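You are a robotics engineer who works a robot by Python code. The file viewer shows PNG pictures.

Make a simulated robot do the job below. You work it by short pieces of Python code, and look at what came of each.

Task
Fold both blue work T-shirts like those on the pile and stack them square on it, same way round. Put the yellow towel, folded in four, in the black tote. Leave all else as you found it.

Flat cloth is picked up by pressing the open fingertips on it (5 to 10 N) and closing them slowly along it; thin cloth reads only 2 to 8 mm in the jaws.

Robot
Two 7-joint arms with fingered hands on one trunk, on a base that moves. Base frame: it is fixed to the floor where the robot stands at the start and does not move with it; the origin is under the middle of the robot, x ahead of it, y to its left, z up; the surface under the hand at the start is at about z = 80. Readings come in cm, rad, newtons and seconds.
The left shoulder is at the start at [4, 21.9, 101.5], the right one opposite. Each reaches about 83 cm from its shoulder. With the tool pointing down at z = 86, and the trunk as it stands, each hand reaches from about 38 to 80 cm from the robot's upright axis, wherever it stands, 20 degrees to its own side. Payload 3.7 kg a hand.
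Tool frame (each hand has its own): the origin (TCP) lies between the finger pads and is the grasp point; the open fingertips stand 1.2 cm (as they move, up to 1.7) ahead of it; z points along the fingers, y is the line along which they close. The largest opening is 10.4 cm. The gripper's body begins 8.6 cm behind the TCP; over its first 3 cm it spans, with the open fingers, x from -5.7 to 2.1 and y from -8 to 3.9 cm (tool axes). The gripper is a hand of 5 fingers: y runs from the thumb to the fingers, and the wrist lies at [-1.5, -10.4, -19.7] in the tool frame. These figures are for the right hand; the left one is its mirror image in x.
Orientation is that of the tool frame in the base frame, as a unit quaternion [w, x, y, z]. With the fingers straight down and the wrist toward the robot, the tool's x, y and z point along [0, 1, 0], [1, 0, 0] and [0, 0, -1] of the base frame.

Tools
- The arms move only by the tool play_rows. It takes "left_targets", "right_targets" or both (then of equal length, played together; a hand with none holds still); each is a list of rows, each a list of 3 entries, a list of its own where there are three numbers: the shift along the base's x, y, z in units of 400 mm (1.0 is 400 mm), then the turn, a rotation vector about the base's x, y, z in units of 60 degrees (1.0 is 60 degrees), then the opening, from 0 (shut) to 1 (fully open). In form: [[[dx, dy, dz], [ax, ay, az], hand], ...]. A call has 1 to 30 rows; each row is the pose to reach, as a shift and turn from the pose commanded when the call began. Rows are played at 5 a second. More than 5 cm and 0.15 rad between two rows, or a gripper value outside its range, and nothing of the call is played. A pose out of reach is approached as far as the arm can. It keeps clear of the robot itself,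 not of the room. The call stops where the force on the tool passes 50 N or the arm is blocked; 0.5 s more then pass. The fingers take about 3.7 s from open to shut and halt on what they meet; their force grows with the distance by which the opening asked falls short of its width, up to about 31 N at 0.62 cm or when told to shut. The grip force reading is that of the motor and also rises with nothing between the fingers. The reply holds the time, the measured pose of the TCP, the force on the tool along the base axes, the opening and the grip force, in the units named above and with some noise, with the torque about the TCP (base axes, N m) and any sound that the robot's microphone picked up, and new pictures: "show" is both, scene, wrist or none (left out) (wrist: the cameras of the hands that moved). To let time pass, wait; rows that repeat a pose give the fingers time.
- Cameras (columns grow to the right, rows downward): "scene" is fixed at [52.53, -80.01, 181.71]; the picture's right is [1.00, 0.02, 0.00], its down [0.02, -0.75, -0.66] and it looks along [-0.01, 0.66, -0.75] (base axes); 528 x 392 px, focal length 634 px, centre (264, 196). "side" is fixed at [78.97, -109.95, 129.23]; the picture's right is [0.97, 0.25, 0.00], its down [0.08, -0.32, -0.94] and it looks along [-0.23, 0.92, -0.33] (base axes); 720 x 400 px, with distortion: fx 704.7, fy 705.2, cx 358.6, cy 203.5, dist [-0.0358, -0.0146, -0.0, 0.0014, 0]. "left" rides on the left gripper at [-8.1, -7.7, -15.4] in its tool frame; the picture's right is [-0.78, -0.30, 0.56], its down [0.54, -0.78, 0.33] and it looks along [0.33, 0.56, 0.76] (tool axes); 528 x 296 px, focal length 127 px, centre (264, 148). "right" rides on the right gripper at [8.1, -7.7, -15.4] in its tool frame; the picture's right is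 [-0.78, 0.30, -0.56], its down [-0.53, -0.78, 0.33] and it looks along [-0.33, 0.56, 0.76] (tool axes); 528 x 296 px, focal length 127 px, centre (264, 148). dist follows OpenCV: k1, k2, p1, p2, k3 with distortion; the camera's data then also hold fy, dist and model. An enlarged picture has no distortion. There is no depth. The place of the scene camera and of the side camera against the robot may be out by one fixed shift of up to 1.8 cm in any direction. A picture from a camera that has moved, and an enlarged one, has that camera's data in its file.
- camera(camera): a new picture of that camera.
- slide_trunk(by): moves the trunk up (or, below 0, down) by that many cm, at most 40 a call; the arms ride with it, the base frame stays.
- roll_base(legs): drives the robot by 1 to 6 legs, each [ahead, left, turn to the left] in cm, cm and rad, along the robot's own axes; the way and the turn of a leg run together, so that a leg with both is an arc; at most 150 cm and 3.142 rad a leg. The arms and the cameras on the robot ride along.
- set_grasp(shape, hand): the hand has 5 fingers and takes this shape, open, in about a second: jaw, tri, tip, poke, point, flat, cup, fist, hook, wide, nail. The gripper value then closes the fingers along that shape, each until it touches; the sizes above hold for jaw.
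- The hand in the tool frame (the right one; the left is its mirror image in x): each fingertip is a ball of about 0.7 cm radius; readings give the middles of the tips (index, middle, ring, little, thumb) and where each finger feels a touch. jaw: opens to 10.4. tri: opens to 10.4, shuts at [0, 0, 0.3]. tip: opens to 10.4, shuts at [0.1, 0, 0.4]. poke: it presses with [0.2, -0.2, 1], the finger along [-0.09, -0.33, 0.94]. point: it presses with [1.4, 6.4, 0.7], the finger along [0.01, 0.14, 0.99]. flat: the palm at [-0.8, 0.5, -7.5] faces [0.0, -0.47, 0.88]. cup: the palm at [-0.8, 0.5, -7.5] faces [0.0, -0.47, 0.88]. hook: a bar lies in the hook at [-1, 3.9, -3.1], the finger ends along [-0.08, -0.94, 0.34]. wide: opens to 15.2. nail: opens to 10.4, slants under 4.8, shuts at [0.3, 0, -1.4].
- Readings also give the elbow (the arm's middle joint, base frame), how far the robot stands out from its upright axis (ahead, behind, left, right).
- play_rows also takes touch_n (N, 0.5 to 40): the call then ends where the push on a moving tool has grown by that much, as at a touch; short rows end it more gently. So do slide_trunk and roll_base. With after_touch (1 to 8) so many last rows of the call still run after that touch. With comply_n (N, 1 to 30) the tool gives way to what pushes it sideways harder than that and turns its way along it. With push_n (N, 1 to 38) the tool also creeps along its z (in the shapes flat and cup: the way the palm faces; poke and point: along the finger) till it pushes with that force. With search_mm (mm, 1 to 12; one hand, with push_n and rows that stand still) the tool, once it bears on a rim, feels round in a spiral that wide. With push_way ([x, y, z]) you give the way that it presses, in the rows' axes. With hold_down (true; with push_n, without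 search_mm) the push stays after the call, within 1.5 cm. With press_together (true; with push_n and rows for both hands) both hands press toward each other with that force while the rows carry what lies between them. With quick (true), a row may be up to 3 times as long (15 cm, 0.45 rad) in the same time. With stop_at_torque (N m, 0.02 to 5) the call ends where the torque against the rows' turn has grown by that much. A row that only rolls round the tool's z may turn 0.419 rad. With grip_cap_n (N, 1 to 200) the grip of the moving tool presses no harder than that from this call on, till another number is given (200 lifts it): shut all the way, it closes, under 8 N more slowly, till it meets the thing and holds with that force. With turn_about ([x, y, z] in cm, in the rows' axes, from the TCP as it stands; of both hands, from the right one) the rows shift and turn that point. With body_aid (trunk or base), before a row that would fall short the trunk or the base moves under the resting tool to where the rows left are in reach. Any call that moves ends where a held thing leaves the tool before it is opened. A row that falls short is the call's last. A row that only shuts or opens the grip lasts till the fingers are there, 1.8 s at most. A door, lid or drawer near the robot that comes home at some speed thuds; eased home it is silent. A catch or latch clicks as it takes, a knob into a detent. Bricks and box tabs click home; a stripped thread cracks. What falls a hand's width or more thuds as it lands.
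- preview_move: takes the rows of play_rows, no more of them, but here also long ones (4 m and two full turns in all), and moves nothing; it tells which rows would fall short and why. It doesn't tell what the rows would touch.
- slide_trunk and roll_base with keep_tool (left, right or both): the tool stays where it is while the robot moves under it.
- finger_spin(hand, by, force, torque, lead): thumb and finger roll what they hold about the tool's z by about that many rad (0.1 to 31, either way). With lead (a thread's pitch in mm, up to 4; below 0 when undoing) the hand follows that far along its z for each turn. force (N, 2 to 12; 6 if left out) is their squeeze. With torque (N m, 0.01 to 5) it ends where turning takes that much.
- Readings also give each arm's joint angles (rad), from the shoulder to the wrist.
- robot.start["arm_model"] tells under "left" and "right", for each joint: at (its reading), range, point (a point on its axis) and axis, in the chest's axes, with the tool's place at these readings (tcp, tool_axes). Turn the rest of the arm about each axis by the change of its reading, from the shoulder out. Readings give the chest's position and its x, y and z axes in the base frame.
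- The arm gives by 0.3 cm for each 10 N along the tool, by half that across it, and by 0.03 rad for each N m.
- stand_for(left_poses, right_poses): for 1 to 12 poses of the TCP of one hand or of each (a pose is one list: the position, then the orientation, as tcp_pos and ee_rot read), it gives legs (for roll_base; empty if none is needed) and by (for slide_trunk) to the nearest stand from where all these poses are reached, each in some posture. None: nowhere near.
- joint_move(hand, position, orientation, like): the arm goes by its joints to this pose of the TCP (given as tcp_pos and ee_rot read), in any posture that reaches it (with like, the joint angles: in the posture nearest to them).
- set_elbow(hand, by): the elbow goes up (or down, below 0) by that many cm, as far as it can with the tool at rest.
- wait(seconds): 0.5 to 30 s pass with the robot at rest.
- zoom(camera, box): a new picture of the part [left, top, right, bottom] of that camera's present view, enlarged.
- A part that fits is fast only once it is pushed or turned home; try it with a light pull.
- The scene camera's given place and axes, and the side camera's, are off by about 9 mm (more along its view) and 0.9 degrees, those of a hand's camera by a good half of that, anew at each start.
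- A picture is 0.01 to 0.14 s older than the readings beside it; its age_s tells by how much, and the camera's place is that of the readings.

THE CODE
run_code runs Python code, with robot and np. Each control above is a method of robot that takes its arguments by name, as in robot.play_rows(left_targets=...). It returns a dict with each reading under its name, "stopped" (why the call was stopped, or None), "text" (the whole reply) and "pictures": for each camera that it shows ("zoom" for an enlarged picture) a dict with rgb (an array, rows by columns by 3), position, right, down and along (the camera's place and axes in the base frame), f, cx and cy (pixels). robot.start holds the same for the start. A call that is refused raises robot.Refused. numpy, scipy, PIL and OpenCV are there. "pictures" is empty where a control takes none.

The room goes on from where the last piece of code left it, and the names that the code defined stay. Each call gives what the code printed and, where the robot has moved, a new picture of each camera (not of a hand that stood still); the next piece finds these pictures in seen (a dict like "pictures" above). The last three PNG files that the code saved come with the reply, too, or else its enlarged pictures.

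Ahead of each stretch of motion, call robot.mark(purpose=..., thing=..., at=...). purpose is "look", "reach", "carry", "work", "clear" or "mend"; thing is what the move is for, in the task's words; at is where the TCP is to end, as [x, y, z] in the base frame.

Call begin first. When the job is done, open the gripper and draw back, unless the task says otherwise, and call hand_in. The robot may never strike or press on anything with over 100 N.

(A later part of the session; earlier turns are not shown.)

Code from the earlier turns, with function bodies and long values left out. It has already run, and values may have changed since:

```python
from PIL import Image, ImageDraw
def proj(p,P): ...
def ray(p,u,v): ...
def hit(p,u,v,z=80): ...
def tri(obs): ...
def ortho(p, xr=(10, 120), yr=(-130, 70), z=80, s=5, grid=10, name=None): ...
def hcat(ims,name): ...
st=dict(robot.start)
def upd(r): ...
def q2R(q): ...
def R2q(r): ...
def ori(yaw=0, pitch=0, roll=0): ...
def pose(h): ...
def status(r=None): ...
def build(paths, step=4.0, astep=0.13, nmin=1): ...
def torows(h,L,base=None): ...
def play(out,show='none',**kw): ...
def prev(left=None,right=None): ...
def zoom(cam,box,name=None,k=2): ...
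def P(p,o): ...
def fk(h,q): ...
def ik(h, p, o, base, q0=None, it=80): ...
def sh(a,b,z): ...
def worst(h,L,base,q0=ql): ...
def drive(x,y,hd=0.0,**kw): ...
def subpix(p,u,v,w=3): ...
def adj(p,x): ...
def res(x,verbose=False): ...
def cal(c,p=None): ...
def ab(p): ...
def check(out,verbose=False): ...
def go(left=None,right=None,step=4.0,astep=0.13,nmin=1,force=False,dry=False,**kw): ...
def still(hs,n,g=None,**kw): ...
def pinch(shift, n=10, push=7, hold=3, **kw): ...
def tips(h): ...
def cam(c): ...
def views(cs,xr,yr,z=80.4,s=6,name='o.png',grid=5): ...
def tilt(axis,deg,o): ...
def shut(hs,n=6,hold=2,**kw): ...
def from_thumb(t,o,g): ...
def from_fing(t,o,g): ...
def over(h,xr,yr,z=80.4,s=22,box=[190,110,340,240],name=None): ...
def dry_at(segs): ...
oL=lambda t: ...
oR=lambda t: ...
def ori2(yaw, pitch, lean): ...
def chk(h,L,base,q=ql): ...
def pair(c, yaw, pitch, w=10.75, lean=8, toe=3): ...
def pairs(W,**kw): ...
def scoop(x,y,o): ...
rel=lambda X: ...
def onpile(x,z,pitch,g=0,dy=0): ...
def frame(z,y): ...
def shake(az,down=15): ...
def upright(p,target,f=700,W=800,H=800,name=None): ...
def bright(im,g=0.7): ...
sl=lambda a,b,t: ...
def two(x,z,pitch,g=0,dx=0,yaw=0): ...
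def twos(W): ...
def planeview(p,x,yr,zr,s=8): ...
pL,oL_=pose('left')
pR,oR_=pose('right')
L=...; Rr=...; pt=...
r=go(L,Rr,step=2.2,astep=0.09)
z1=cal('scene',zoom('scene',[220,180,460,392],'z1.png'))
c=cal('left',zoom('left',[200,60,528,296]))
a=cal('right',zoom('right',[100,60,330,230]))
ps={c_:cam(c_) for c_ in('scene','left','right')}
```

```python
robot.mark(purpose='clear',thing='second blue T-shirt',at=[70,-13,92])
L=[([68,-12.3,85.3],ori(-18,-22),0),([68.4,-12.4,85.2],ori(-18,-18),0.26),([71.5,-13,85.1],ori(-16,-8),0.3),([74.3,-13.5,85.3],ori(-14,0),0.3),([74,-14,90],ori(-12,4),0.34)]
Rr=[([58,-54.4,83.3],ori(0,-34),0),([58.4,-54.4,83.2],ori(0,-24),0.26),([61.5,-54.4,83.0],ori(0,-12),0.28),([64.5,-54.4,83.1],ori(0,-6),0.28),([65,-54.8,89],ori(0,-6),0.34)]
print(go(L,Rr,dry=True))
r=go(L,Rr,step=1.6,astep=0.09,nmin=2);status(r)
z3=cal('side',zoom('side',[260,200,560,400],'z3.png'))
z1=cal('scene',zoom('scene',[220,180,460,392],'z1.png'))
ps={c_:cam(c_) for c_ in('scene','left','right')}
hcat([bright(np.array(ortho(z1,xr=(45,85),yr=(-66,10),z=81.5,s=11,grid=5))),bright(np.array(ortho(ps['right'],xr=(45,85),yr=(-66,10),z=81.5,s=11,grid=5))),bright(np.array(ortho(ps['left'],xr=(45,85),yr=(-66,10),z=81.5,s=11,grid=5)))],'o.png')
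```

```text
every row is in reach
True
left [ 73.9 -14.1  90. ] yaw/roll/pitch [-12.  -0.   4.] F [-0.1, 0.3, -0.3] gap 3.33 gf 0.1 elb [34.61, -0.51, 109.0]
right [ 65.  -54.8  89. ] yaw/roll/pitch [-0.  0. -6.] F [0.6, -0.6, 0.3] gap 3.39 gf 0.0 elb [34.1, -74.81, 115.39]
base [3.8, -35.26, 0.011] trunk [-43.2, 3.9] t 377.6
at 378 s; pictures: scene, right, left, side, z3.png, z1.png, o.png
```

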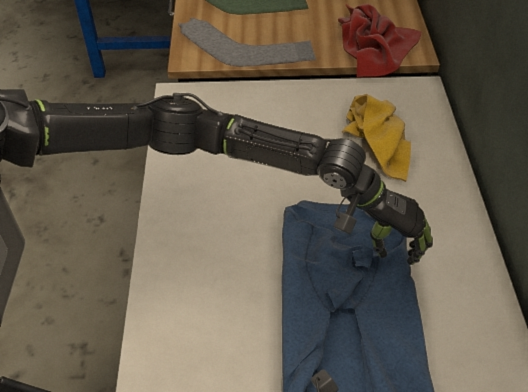

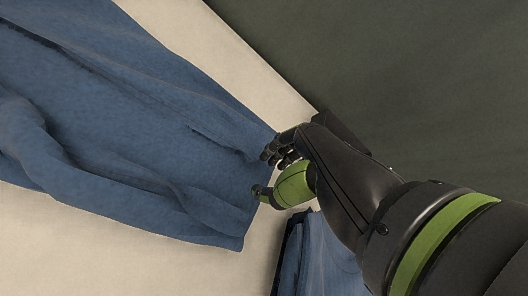

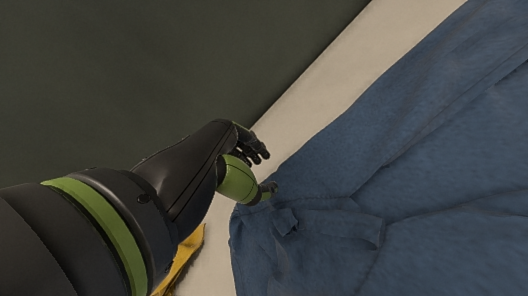

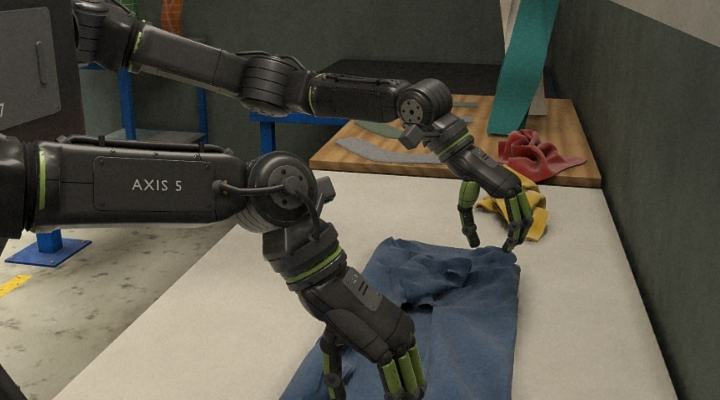

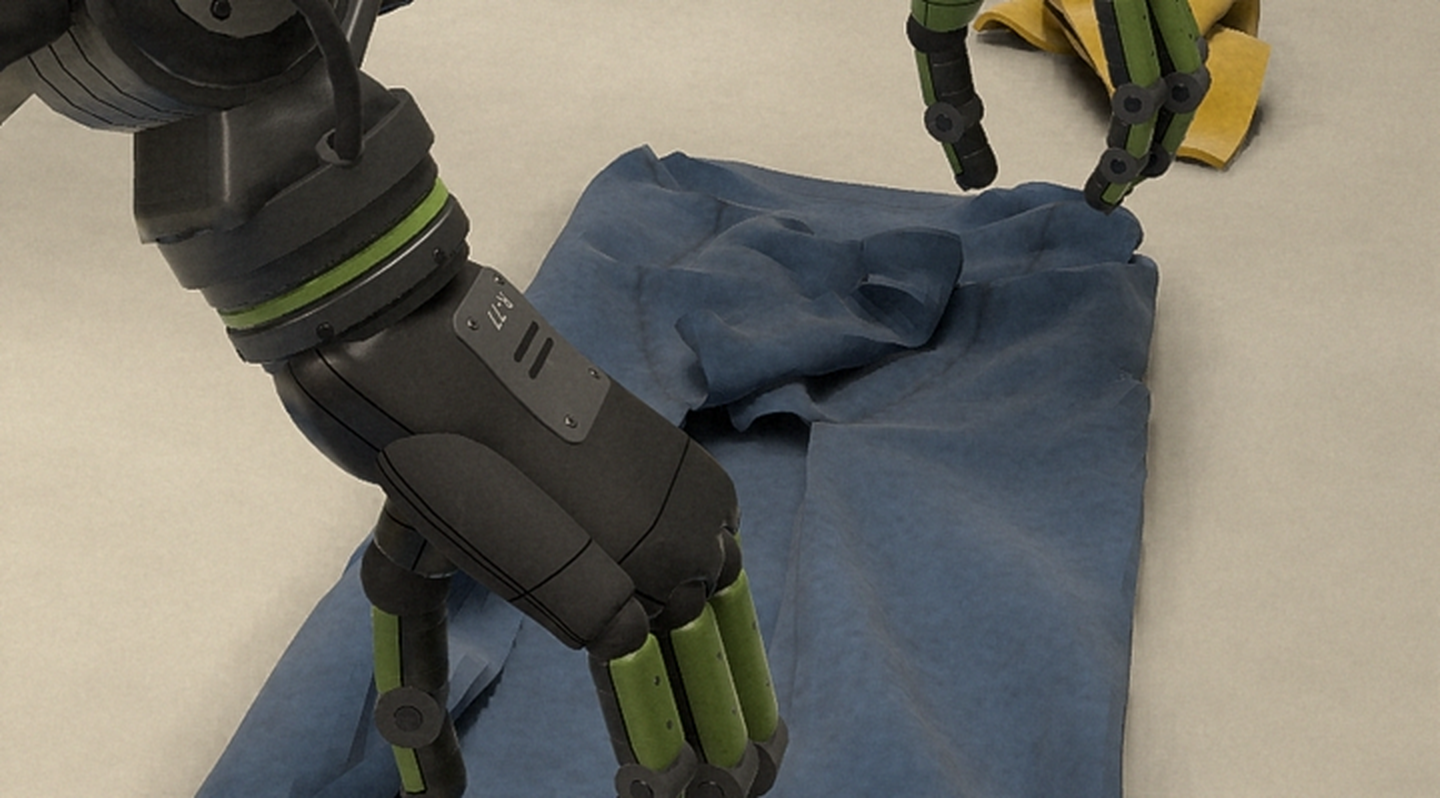

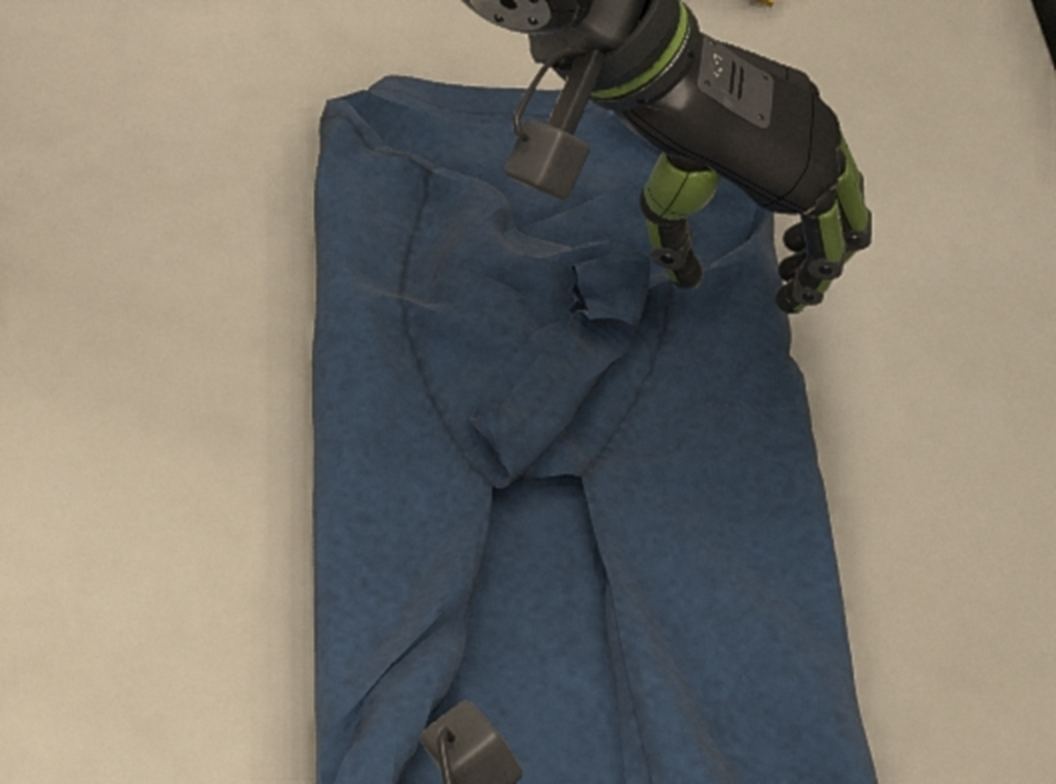

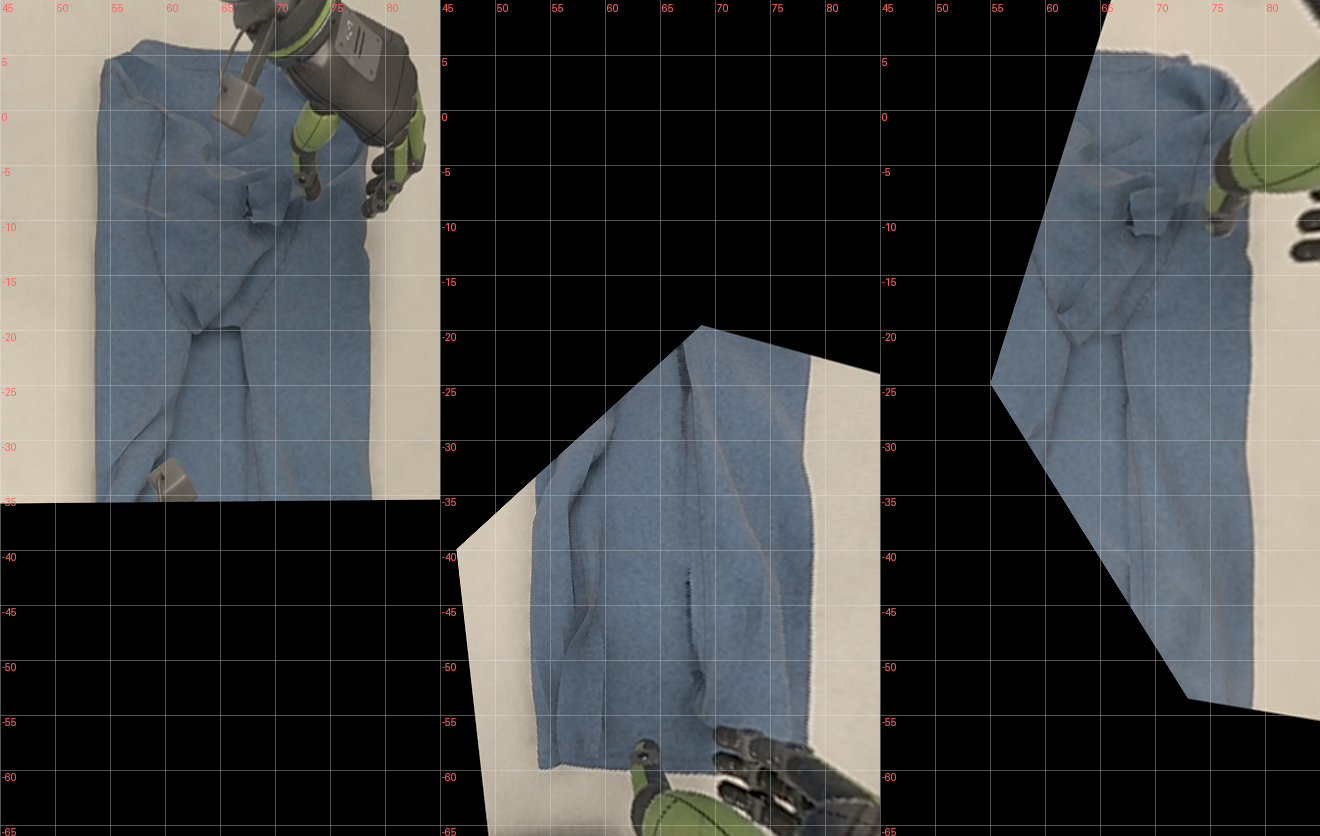

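```python
z3=cal('side',zoom('side',[380,235,500,315],'z3.png'))
z1=cal('scene',zoom('scene',[300,225,400,315],'z1.png'))
a=cal('right',zoom('right',[0,110,270,280]));c=cal('left',zoom('left',[240,170,420,280]))
I=Image.new('RGB',(1056,1184));I.paste(bright(a['rgb']).resize((1056,592),Image.LANCZOS),(0,0));I.paste(bright(c['rgb']).resize((1056,592),Image.LANCZOS),(0,592));I.save('z2.png')
```

```text
at 378 s; pictures: z3.png, z1.png, z2.png
```

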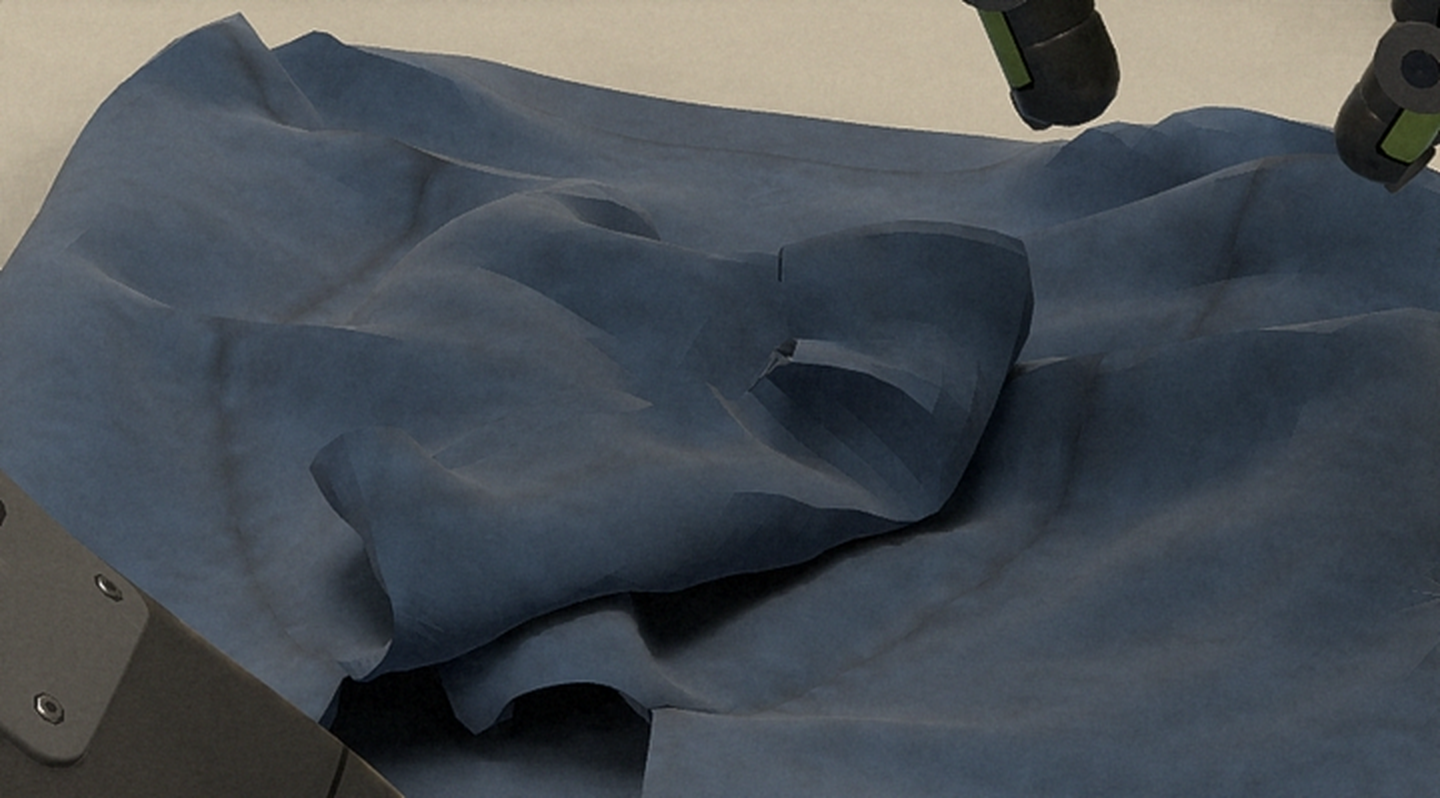

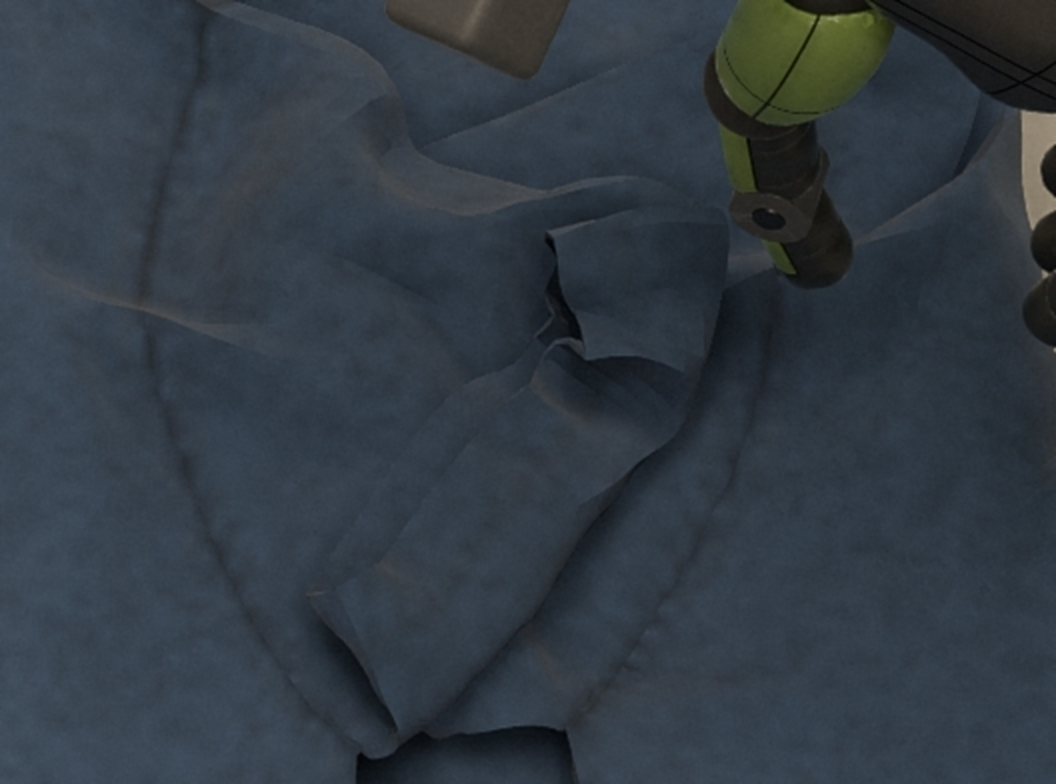

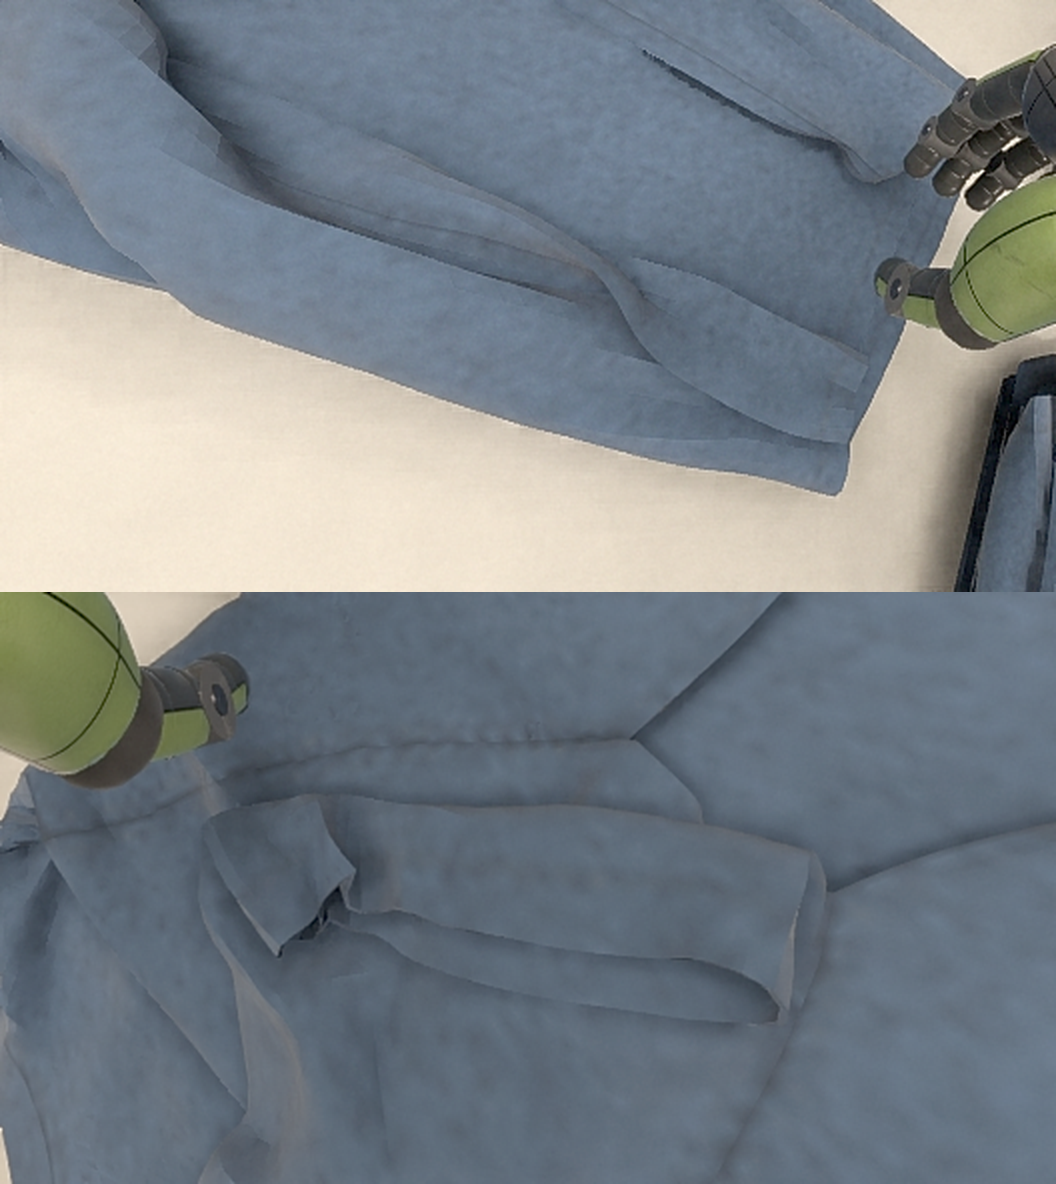

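```python
print('tip',tri([(z1,549/2,233/2),(z3,781/2,248/2),(c,279/2,(955-592)/2)]))
print('crease',tri([(z1,586/2,358/2),(z3,795/2,340/2),(c,354/2,(870-592)/2)]))
print('low',tri([(z1,308/2,595/2),(z3,311/2,467/2),(c,778/2,(1020-592)/2)]))
print('curl top',tri([(z1,724/2,213/2),(z3,1024/2,240/2),(c,207/2,(825-592)/2)]))
print('lump',tri([(z1,385/2,95/2),(z3,545/2,190/2)]))
print('far armpit',tri([(z1,566/2,730/2),(z3,652/2,709/2),(c,637/2,(740-592)/2)]))
print('near armpit',tri([(z1,358/2,753/2),(z3,343/2,678/2),(c,828/2,(891-592)/2)]))
print([np.round(hit(a,u/2,v/2,81.6),1) for u,v in((846,442),(760,423),(660,363),(620,300),(590,265),(866,365),(640,260),(838,494))])
```

```text
tip (array([67.05799911, -9.22037168, 84.66521604]), [0.12373015493516662, 0.09961735874305683, 0.09812139921424443])
crease (array([ 67.66641397, -12.34328147,  84.51749602]), [0.14651778605577606, 0.15881691533255285, 0.06668657610611374])
low (array([ 61.4057054 , -18.37898508,  84.4578599 ]), [0.15253027589440324, 0.11551077773607299, 0.09039104571309561])
curl top (array([70.81058506, -9.08789419, 85.17969389]), [0.1554644410835697, 0.11161335697967877, 0.13718818675714306])
lump (array([63.21961743, -4.83617667, 83.59181769]), [0.5740170502254516, 0.5740170502254375])
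far armpit (array([ 66.77327152, -20.18773299,  82.13707012]), [0.15133751749172977, 0.19796709463123158, 0.16515013584626567])
near armpit (array([ 62.43285931, -20.89599016,  82.40093814]), [0.151042527544965, 0.1333784747817119, 0.091600277665786])
[array([ 56. , -59.2,  81.6]), array([ 55.6, -54.8,  81.6]), array([ 56.3, -49.6,  81.6]), array([ 57.9, -46.9,  81.6]), array([ 58.6, -45.2,  81.6]), array([ 59.4, -58.6,  81.6]), array([ 59.5, -46.7,  81.6]), array([ 54. , -59.8,  81.6])]
at 378 s; pictures: none, as the robot has not moved
```

```python
robot.mark(purpose='mend',thing='second blue T-shirt, turned-back cuff and side edge',at=[73,-14,84.5])
a0=a
gl=ori(-20,25);gr=ori(-20,20)
L=[([67.5,-11.5,90],ori(-18,20),0.32),(from_thumb([64.6,-10.2,85.3],gl,0.3),gl,0.3)]
Rr=[([59.5,-49.5,89],ori(-12,10),0.32),(from_thumb([55.8,-46,84.6],gr,0.3),gr,0.3)]
print(go(L,Rr,dry=True))
r=go(L,Rr,step=2.5,astep=0.1);status(r)
z3=cal('side',zoom('side',[380,235,500,315],'z3.png'))
a=cal('right',zoom('right',[130,110,330,260]));c=cal('left',zoom('left',[220,130,380,250]))
I=Image.new('RGB',(1056,1184));I.paste(bright(a['rgb']).resize((1056,592),Image.LANCZOS),(0,0));I.paste(bright(c['rgb']).resize((1056,592),Image.LANCZOS),(0,592));I.save('z2.png')
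hcat([bright(np.array(ortho(q,xr=(50,66),yr=(-62,-36),z=81.7,s=30,grid=2))) for q in (a0,a)],'o.png')
```

```text
every row is in reach
True
left [ 66.4 -10.8  86.6] yaw/roll/pitch [-20.   0.  25.] F [-0.2, -0.2, 0.6] gap 3.11 gf 0.1 elb [23.71, 9.19, 104.19]
right [ 57.7 -46.6  85.6] yaw/roll/pitch [-20.  -0.  20.] F [0.1, -0.3, 0.3] gap 3.04 gf 0.1 elb [35.19, -69.81, 109.0]
base [3.8, -35.26, 0.011] trunk [-43.2, 3.9] t 379.8
at 380 s; pictures: scene, right, left, side, z3.png, z2.png, o.png
```

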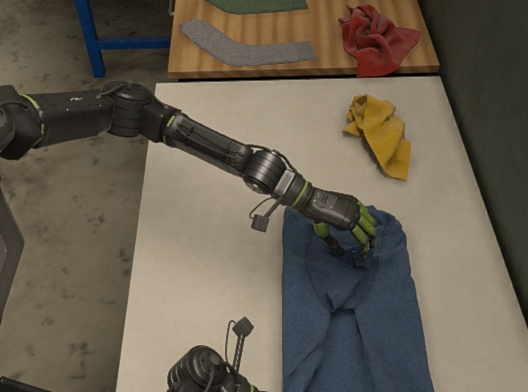

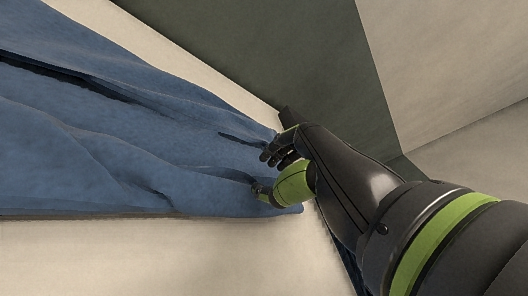

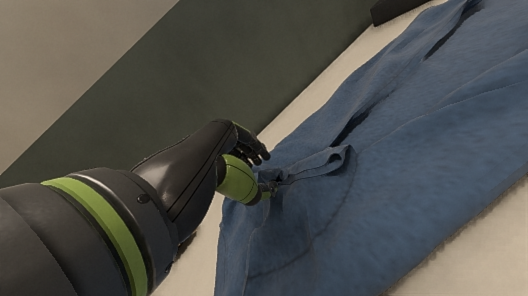

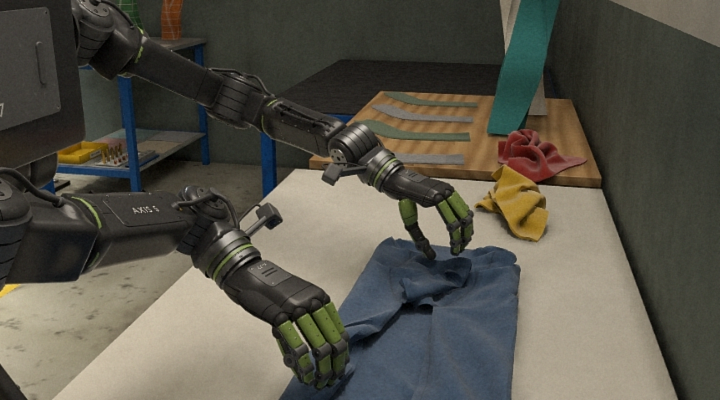

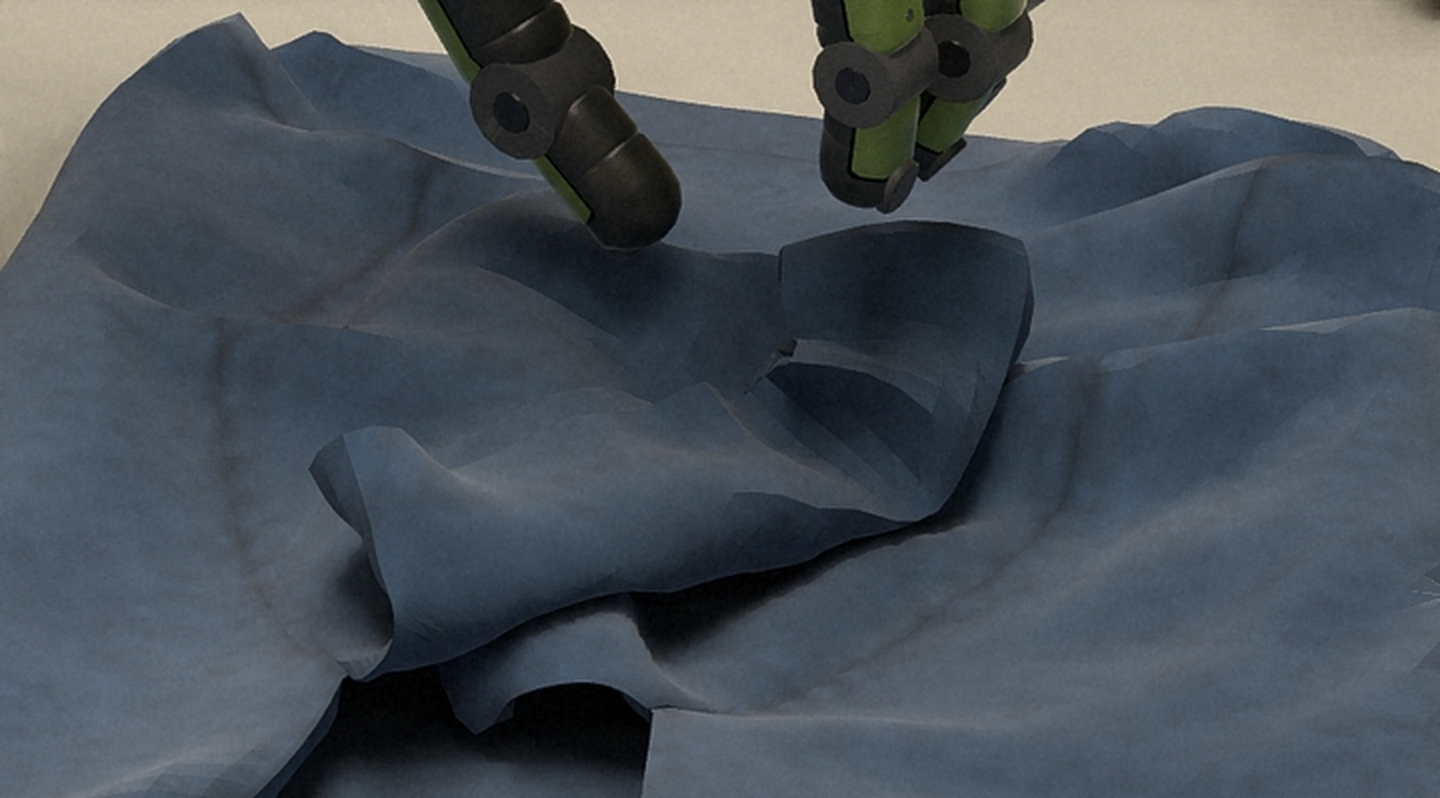

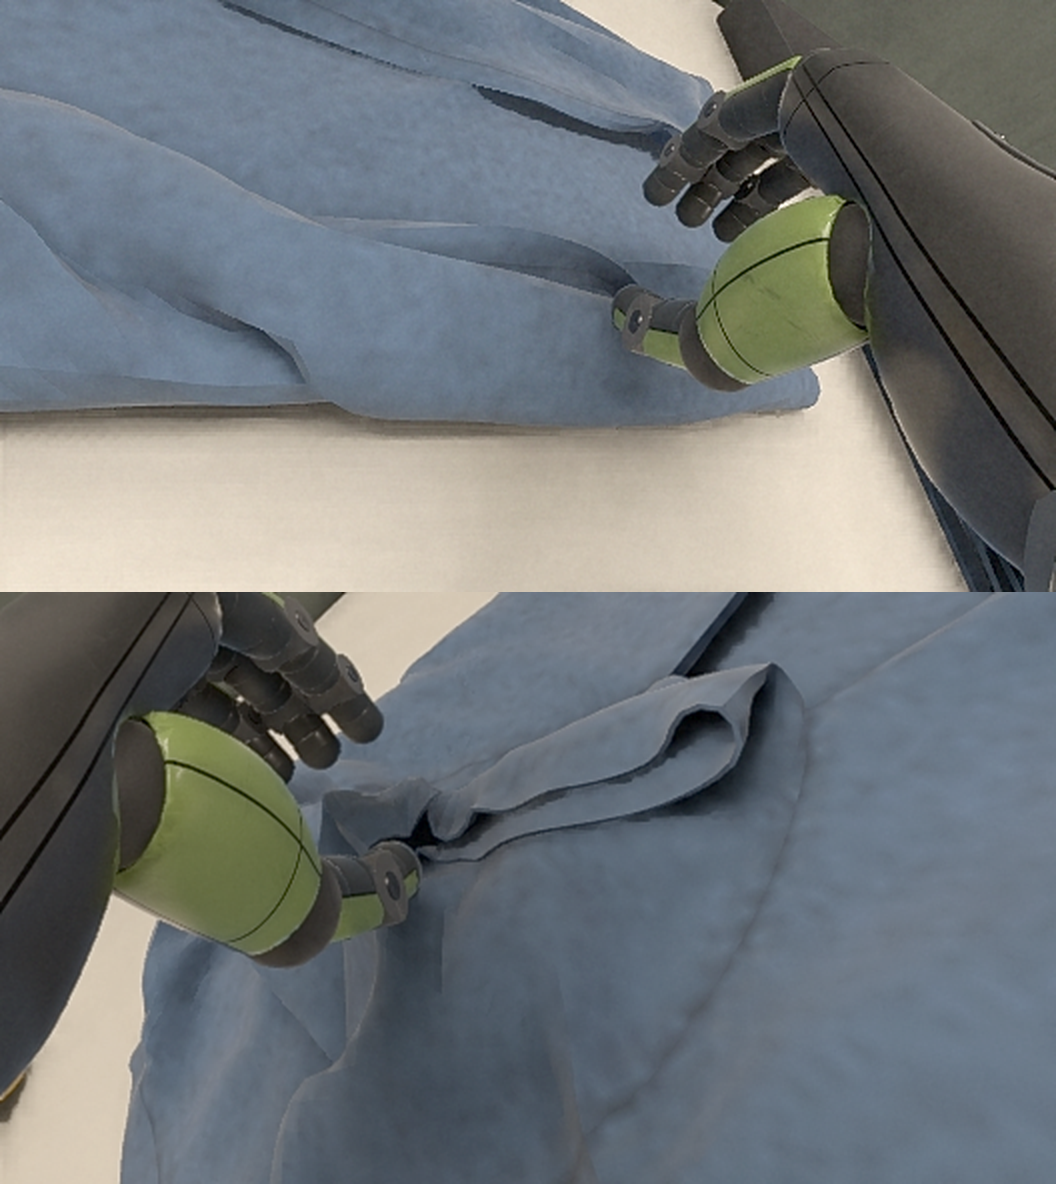

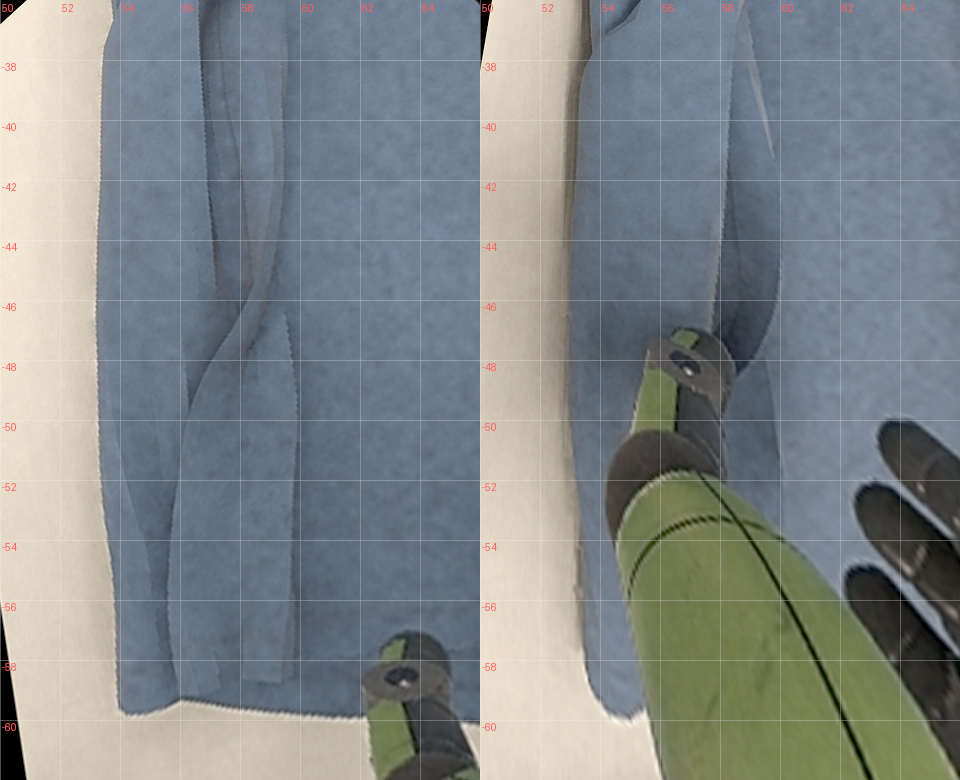

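```python
gr2=ori(-15,8)
L=[(from_thumb([65.9,-10.5,84.0],gl,0.3),gl,0.3),(from_thumb([68.0,-11.0,83.9],gl,0.22),gl,0.22),(from_thumb([68.4,-11.1,84.2],gl,0.06),gl,0.06),(from_thumb([68.4,-11.1,84.3],gl,0.04),gl,0),(from_thumb([68.4,-11.1,84.3],gl,0.04),gl,0)]
Rr=[(from_thumb([57.2,-45.6,83.0],gr2,0.26),gr2,0.26),(from_thumb([57.8,-45.8,82.3],gr2,0.2),gr2,0.2),(from_thumb([58.3,-46,82.3],gr2,0.06),gr2,0.06),(from_thumb([58.3,-46,82.3],gr2,0.04),gr2,0),(from_thumb([58.3,-46,82.3],gr2,0.04),gr2,0)]
r=go(L,Rr,step=1.3,nmin=2,grip_cap_n=10);status(r)
L=[([70.8,-12,87.3],ori(-20,12),0),([73,-13,86.2],ori(-18,0),0),([73.6,-13.4,84.8],ori(-16,-6),0)]
Rr=[([60,-46.5,84.2],ori(-10,2),0),([61.4,-47,83.8],ori(-6,-8),0),([62,-47.3,82.9],ori(-4,-15),0)]
r=go(L,Rr,step=1.2,astep=0.09);status(r)
z3=cal('side',zoom('side',[360,225,540,335],'z3.png'))
a=cal('right',zoom('right',[80,80,330,260]));c=cal('left',zoom('left',[220,110,420,260]))
I=Image.new('RGB',(1056,1184));I.paste(bright(a['rgb']).resize((1056,592),Image.LANCZOS),(0,0));I.paste(bright(c['rgb']).resize((1056,592),Image.LANCZOS),(0,592));I.save('z2.png')
```

```text
left [ 69.1 -11.3  85. ] yaw/roll/pitch [-20.   0.  25.] F [-0.3, -0.1, 0.3] gap 0.35 gf 10.1 elb [26.08, 7.29, 104.31]
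right [ 59.3 -46.3  82.7] yaw/roll/pitch [-15.  -0.   8.] F [0.3, -0.3, 0.7] gap 0.24 gf 9.8 elb [35.2, -70.29, 109.69]
base [3.8, -35.26, 0.011] trunk [-43.2, 3.9] t 382.8
left [ 73.7 -13.5  84.8] yaw/roll/pitch [-16.   0.  -6.] F [0.3, 0.3, -0.3] gap 0.32 gf 10.1 elb [36.99, -5.79, 110.39]
right [ 62.  -47.3  82.9] yaw/roll/pitch [ -4.   0. -15.] F [0.5, -0.2, 0.5] gap 0.21 gf 9.9 elb [36.61, -68.8, 112.1]
base [3.8, -35.26, 0.011] trunk [-43.2, 3.9] t 385.5
at 386 s; pictures: scene, right, left, side, z3.png, z2.png
```

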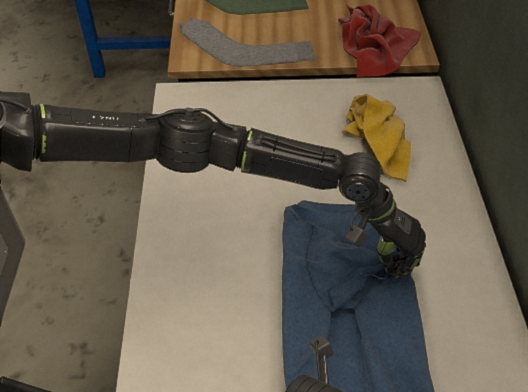

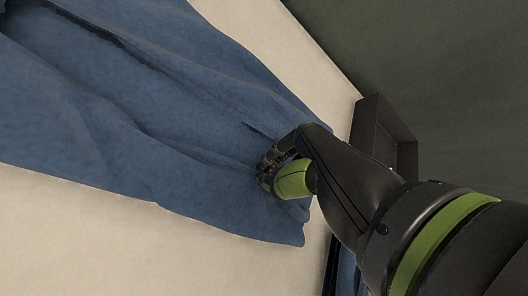

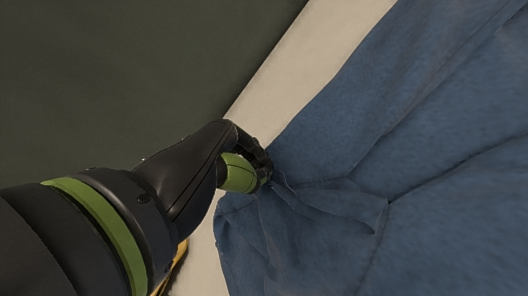

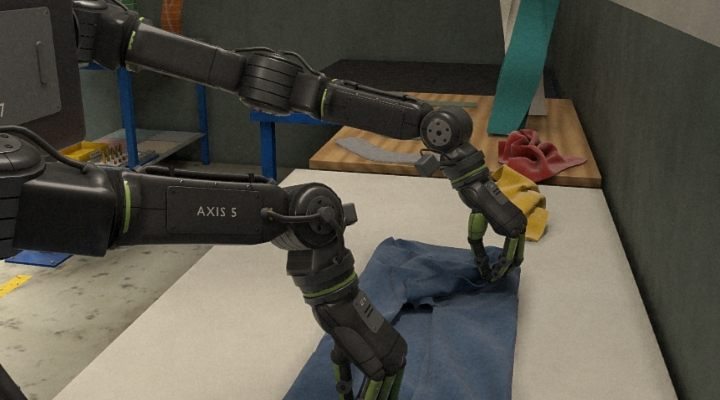

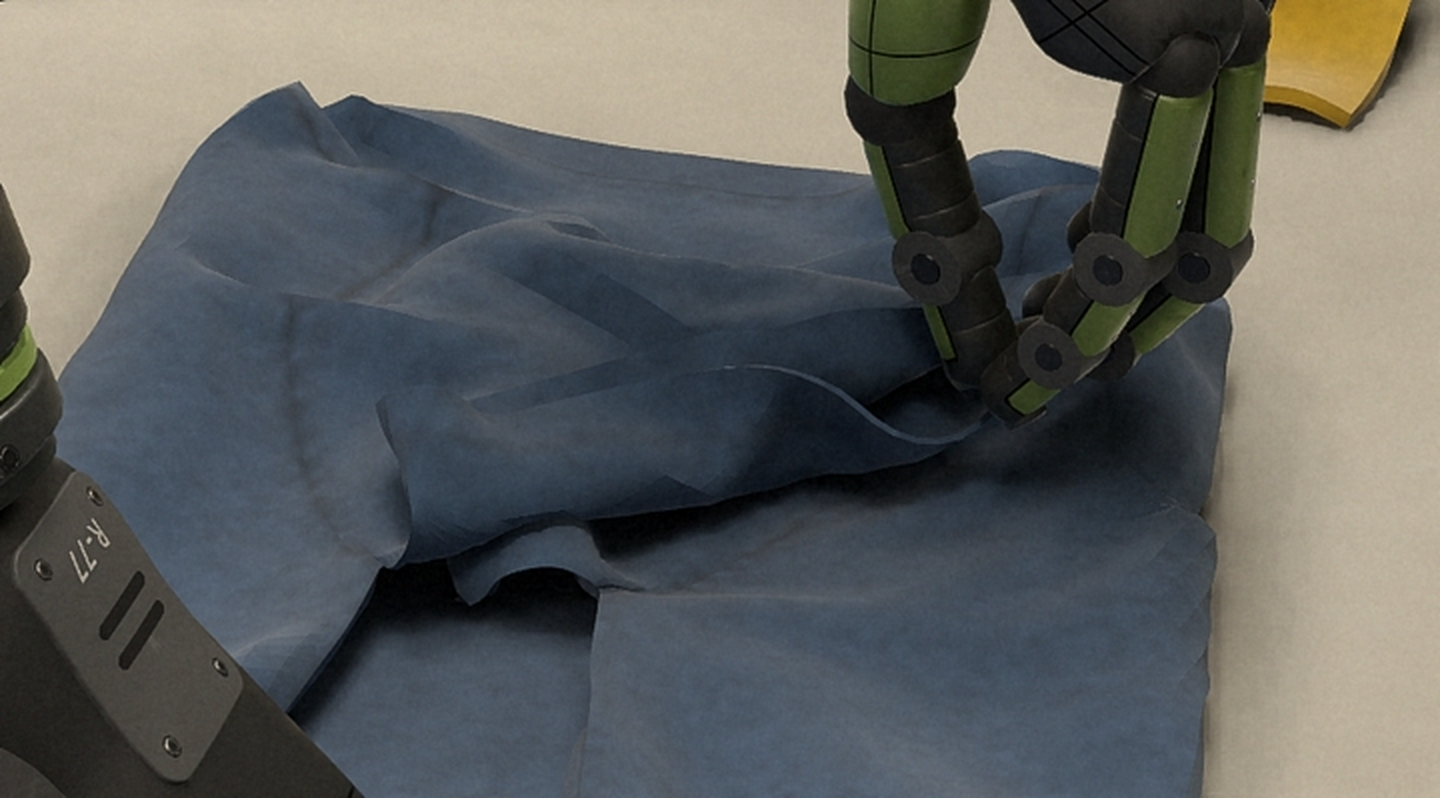

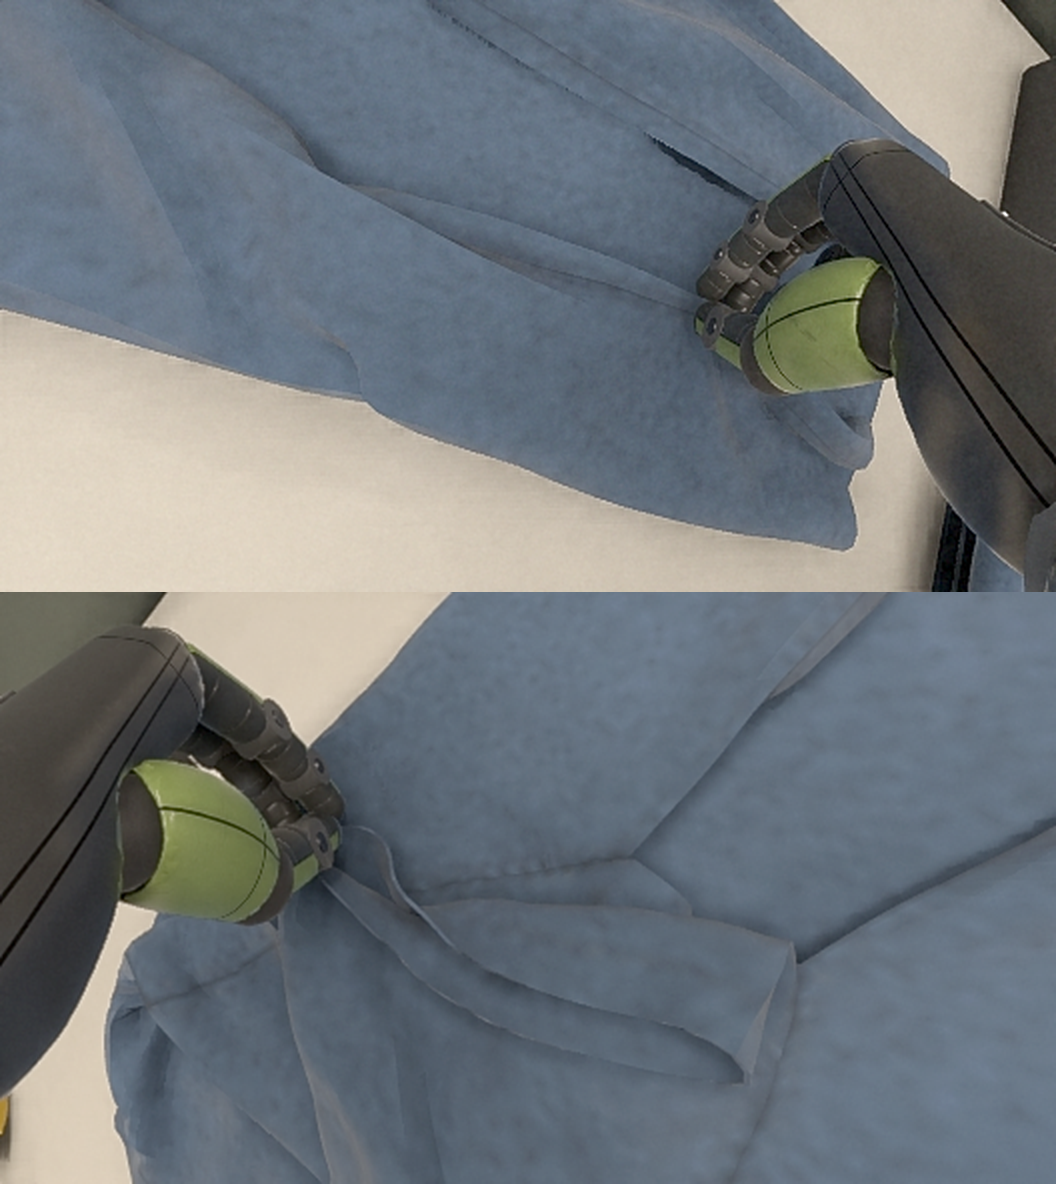

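```python
g1=ori(-25,15);g2=ori(-8,10)
L=[([73.8,-13.5,84.6],ori(-16,-2),0.2),(from_thumb([70.5,-14.5,84.1],g1,0.45),g1,0.45),(from_thumb([67.3,-17,83.9],g1,0.5),g1,0.5),(from_thumb([66,-20,83.8],g1,0.5),g1,0.5),(from_thumb([68,-23.5,83.8],g1,0.5),g1,0.5),([71.5,-29,89],ori(-35,12),0.45)]
Rr=[([62.2,-47.3,82.9],ori(-4,-8),0.2),(from_thumb([59.5,-50,82.9],g2,0.4),g2,0.4),(from_thumb([57.3,-54,82.9],g2,0.45),g2,0.45),(from_thumb([58.3,-57,82.7],g2,0.45),g2,0.45),(from_thumb([63,-58,82.5],g2,0.45),g2,0.45),([65,-58,89],ori(0,8),0.42)]
print(go(L,Rr,dry=True))
r=go(L,Rr,step=1.6,astep=0.1,nmin=2);status(r)
z3=cal('side',zoom('side',[260,200,560,400],'z3.png'))
z1=cal('scene',zoom('scene',[220,180,460,392],'z1.png'))
ps={c_:cam(c_) for c_ in('scene','left','right')}
hcat([bright(np.array(ortho(z1,xr=(45,85),yr=(-66,10),z=81.5,s=11,grid=5))),bright(np.array(ortho(ps['right'],xr=(45,85),yr=(-66,10),z=81.5,s=11,grid=5))),bright(np.array(ortho(ps['left'],xr=(45,85),yr=(-66,10),z=81.5,s=11,grid=5)))],'o.png')
```

```text
every row is in reach
True
left [ 71.4 -29.   89. ] yaw/roll/pitch [-35.  -0.  12.] F [-0.1, -0.1, -0.1] gap 4.69 gf 0.0 elb [35.49, -3.58, 108.1]
right [ 65.  -57.9  89. ] yaw/roll/pitch [-0.  0.  8.] F [0.3, -0.6, 0.7] gap 4.41 gf 0.0 elb [31.12, -78.69, 115.61]
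base [3.8, -35.26, 0.011] trunk [-43.2, 3.9] t 390.9
at 391 s; pictures: scene, right, left, side, z3.png, z1.png, o.png
```

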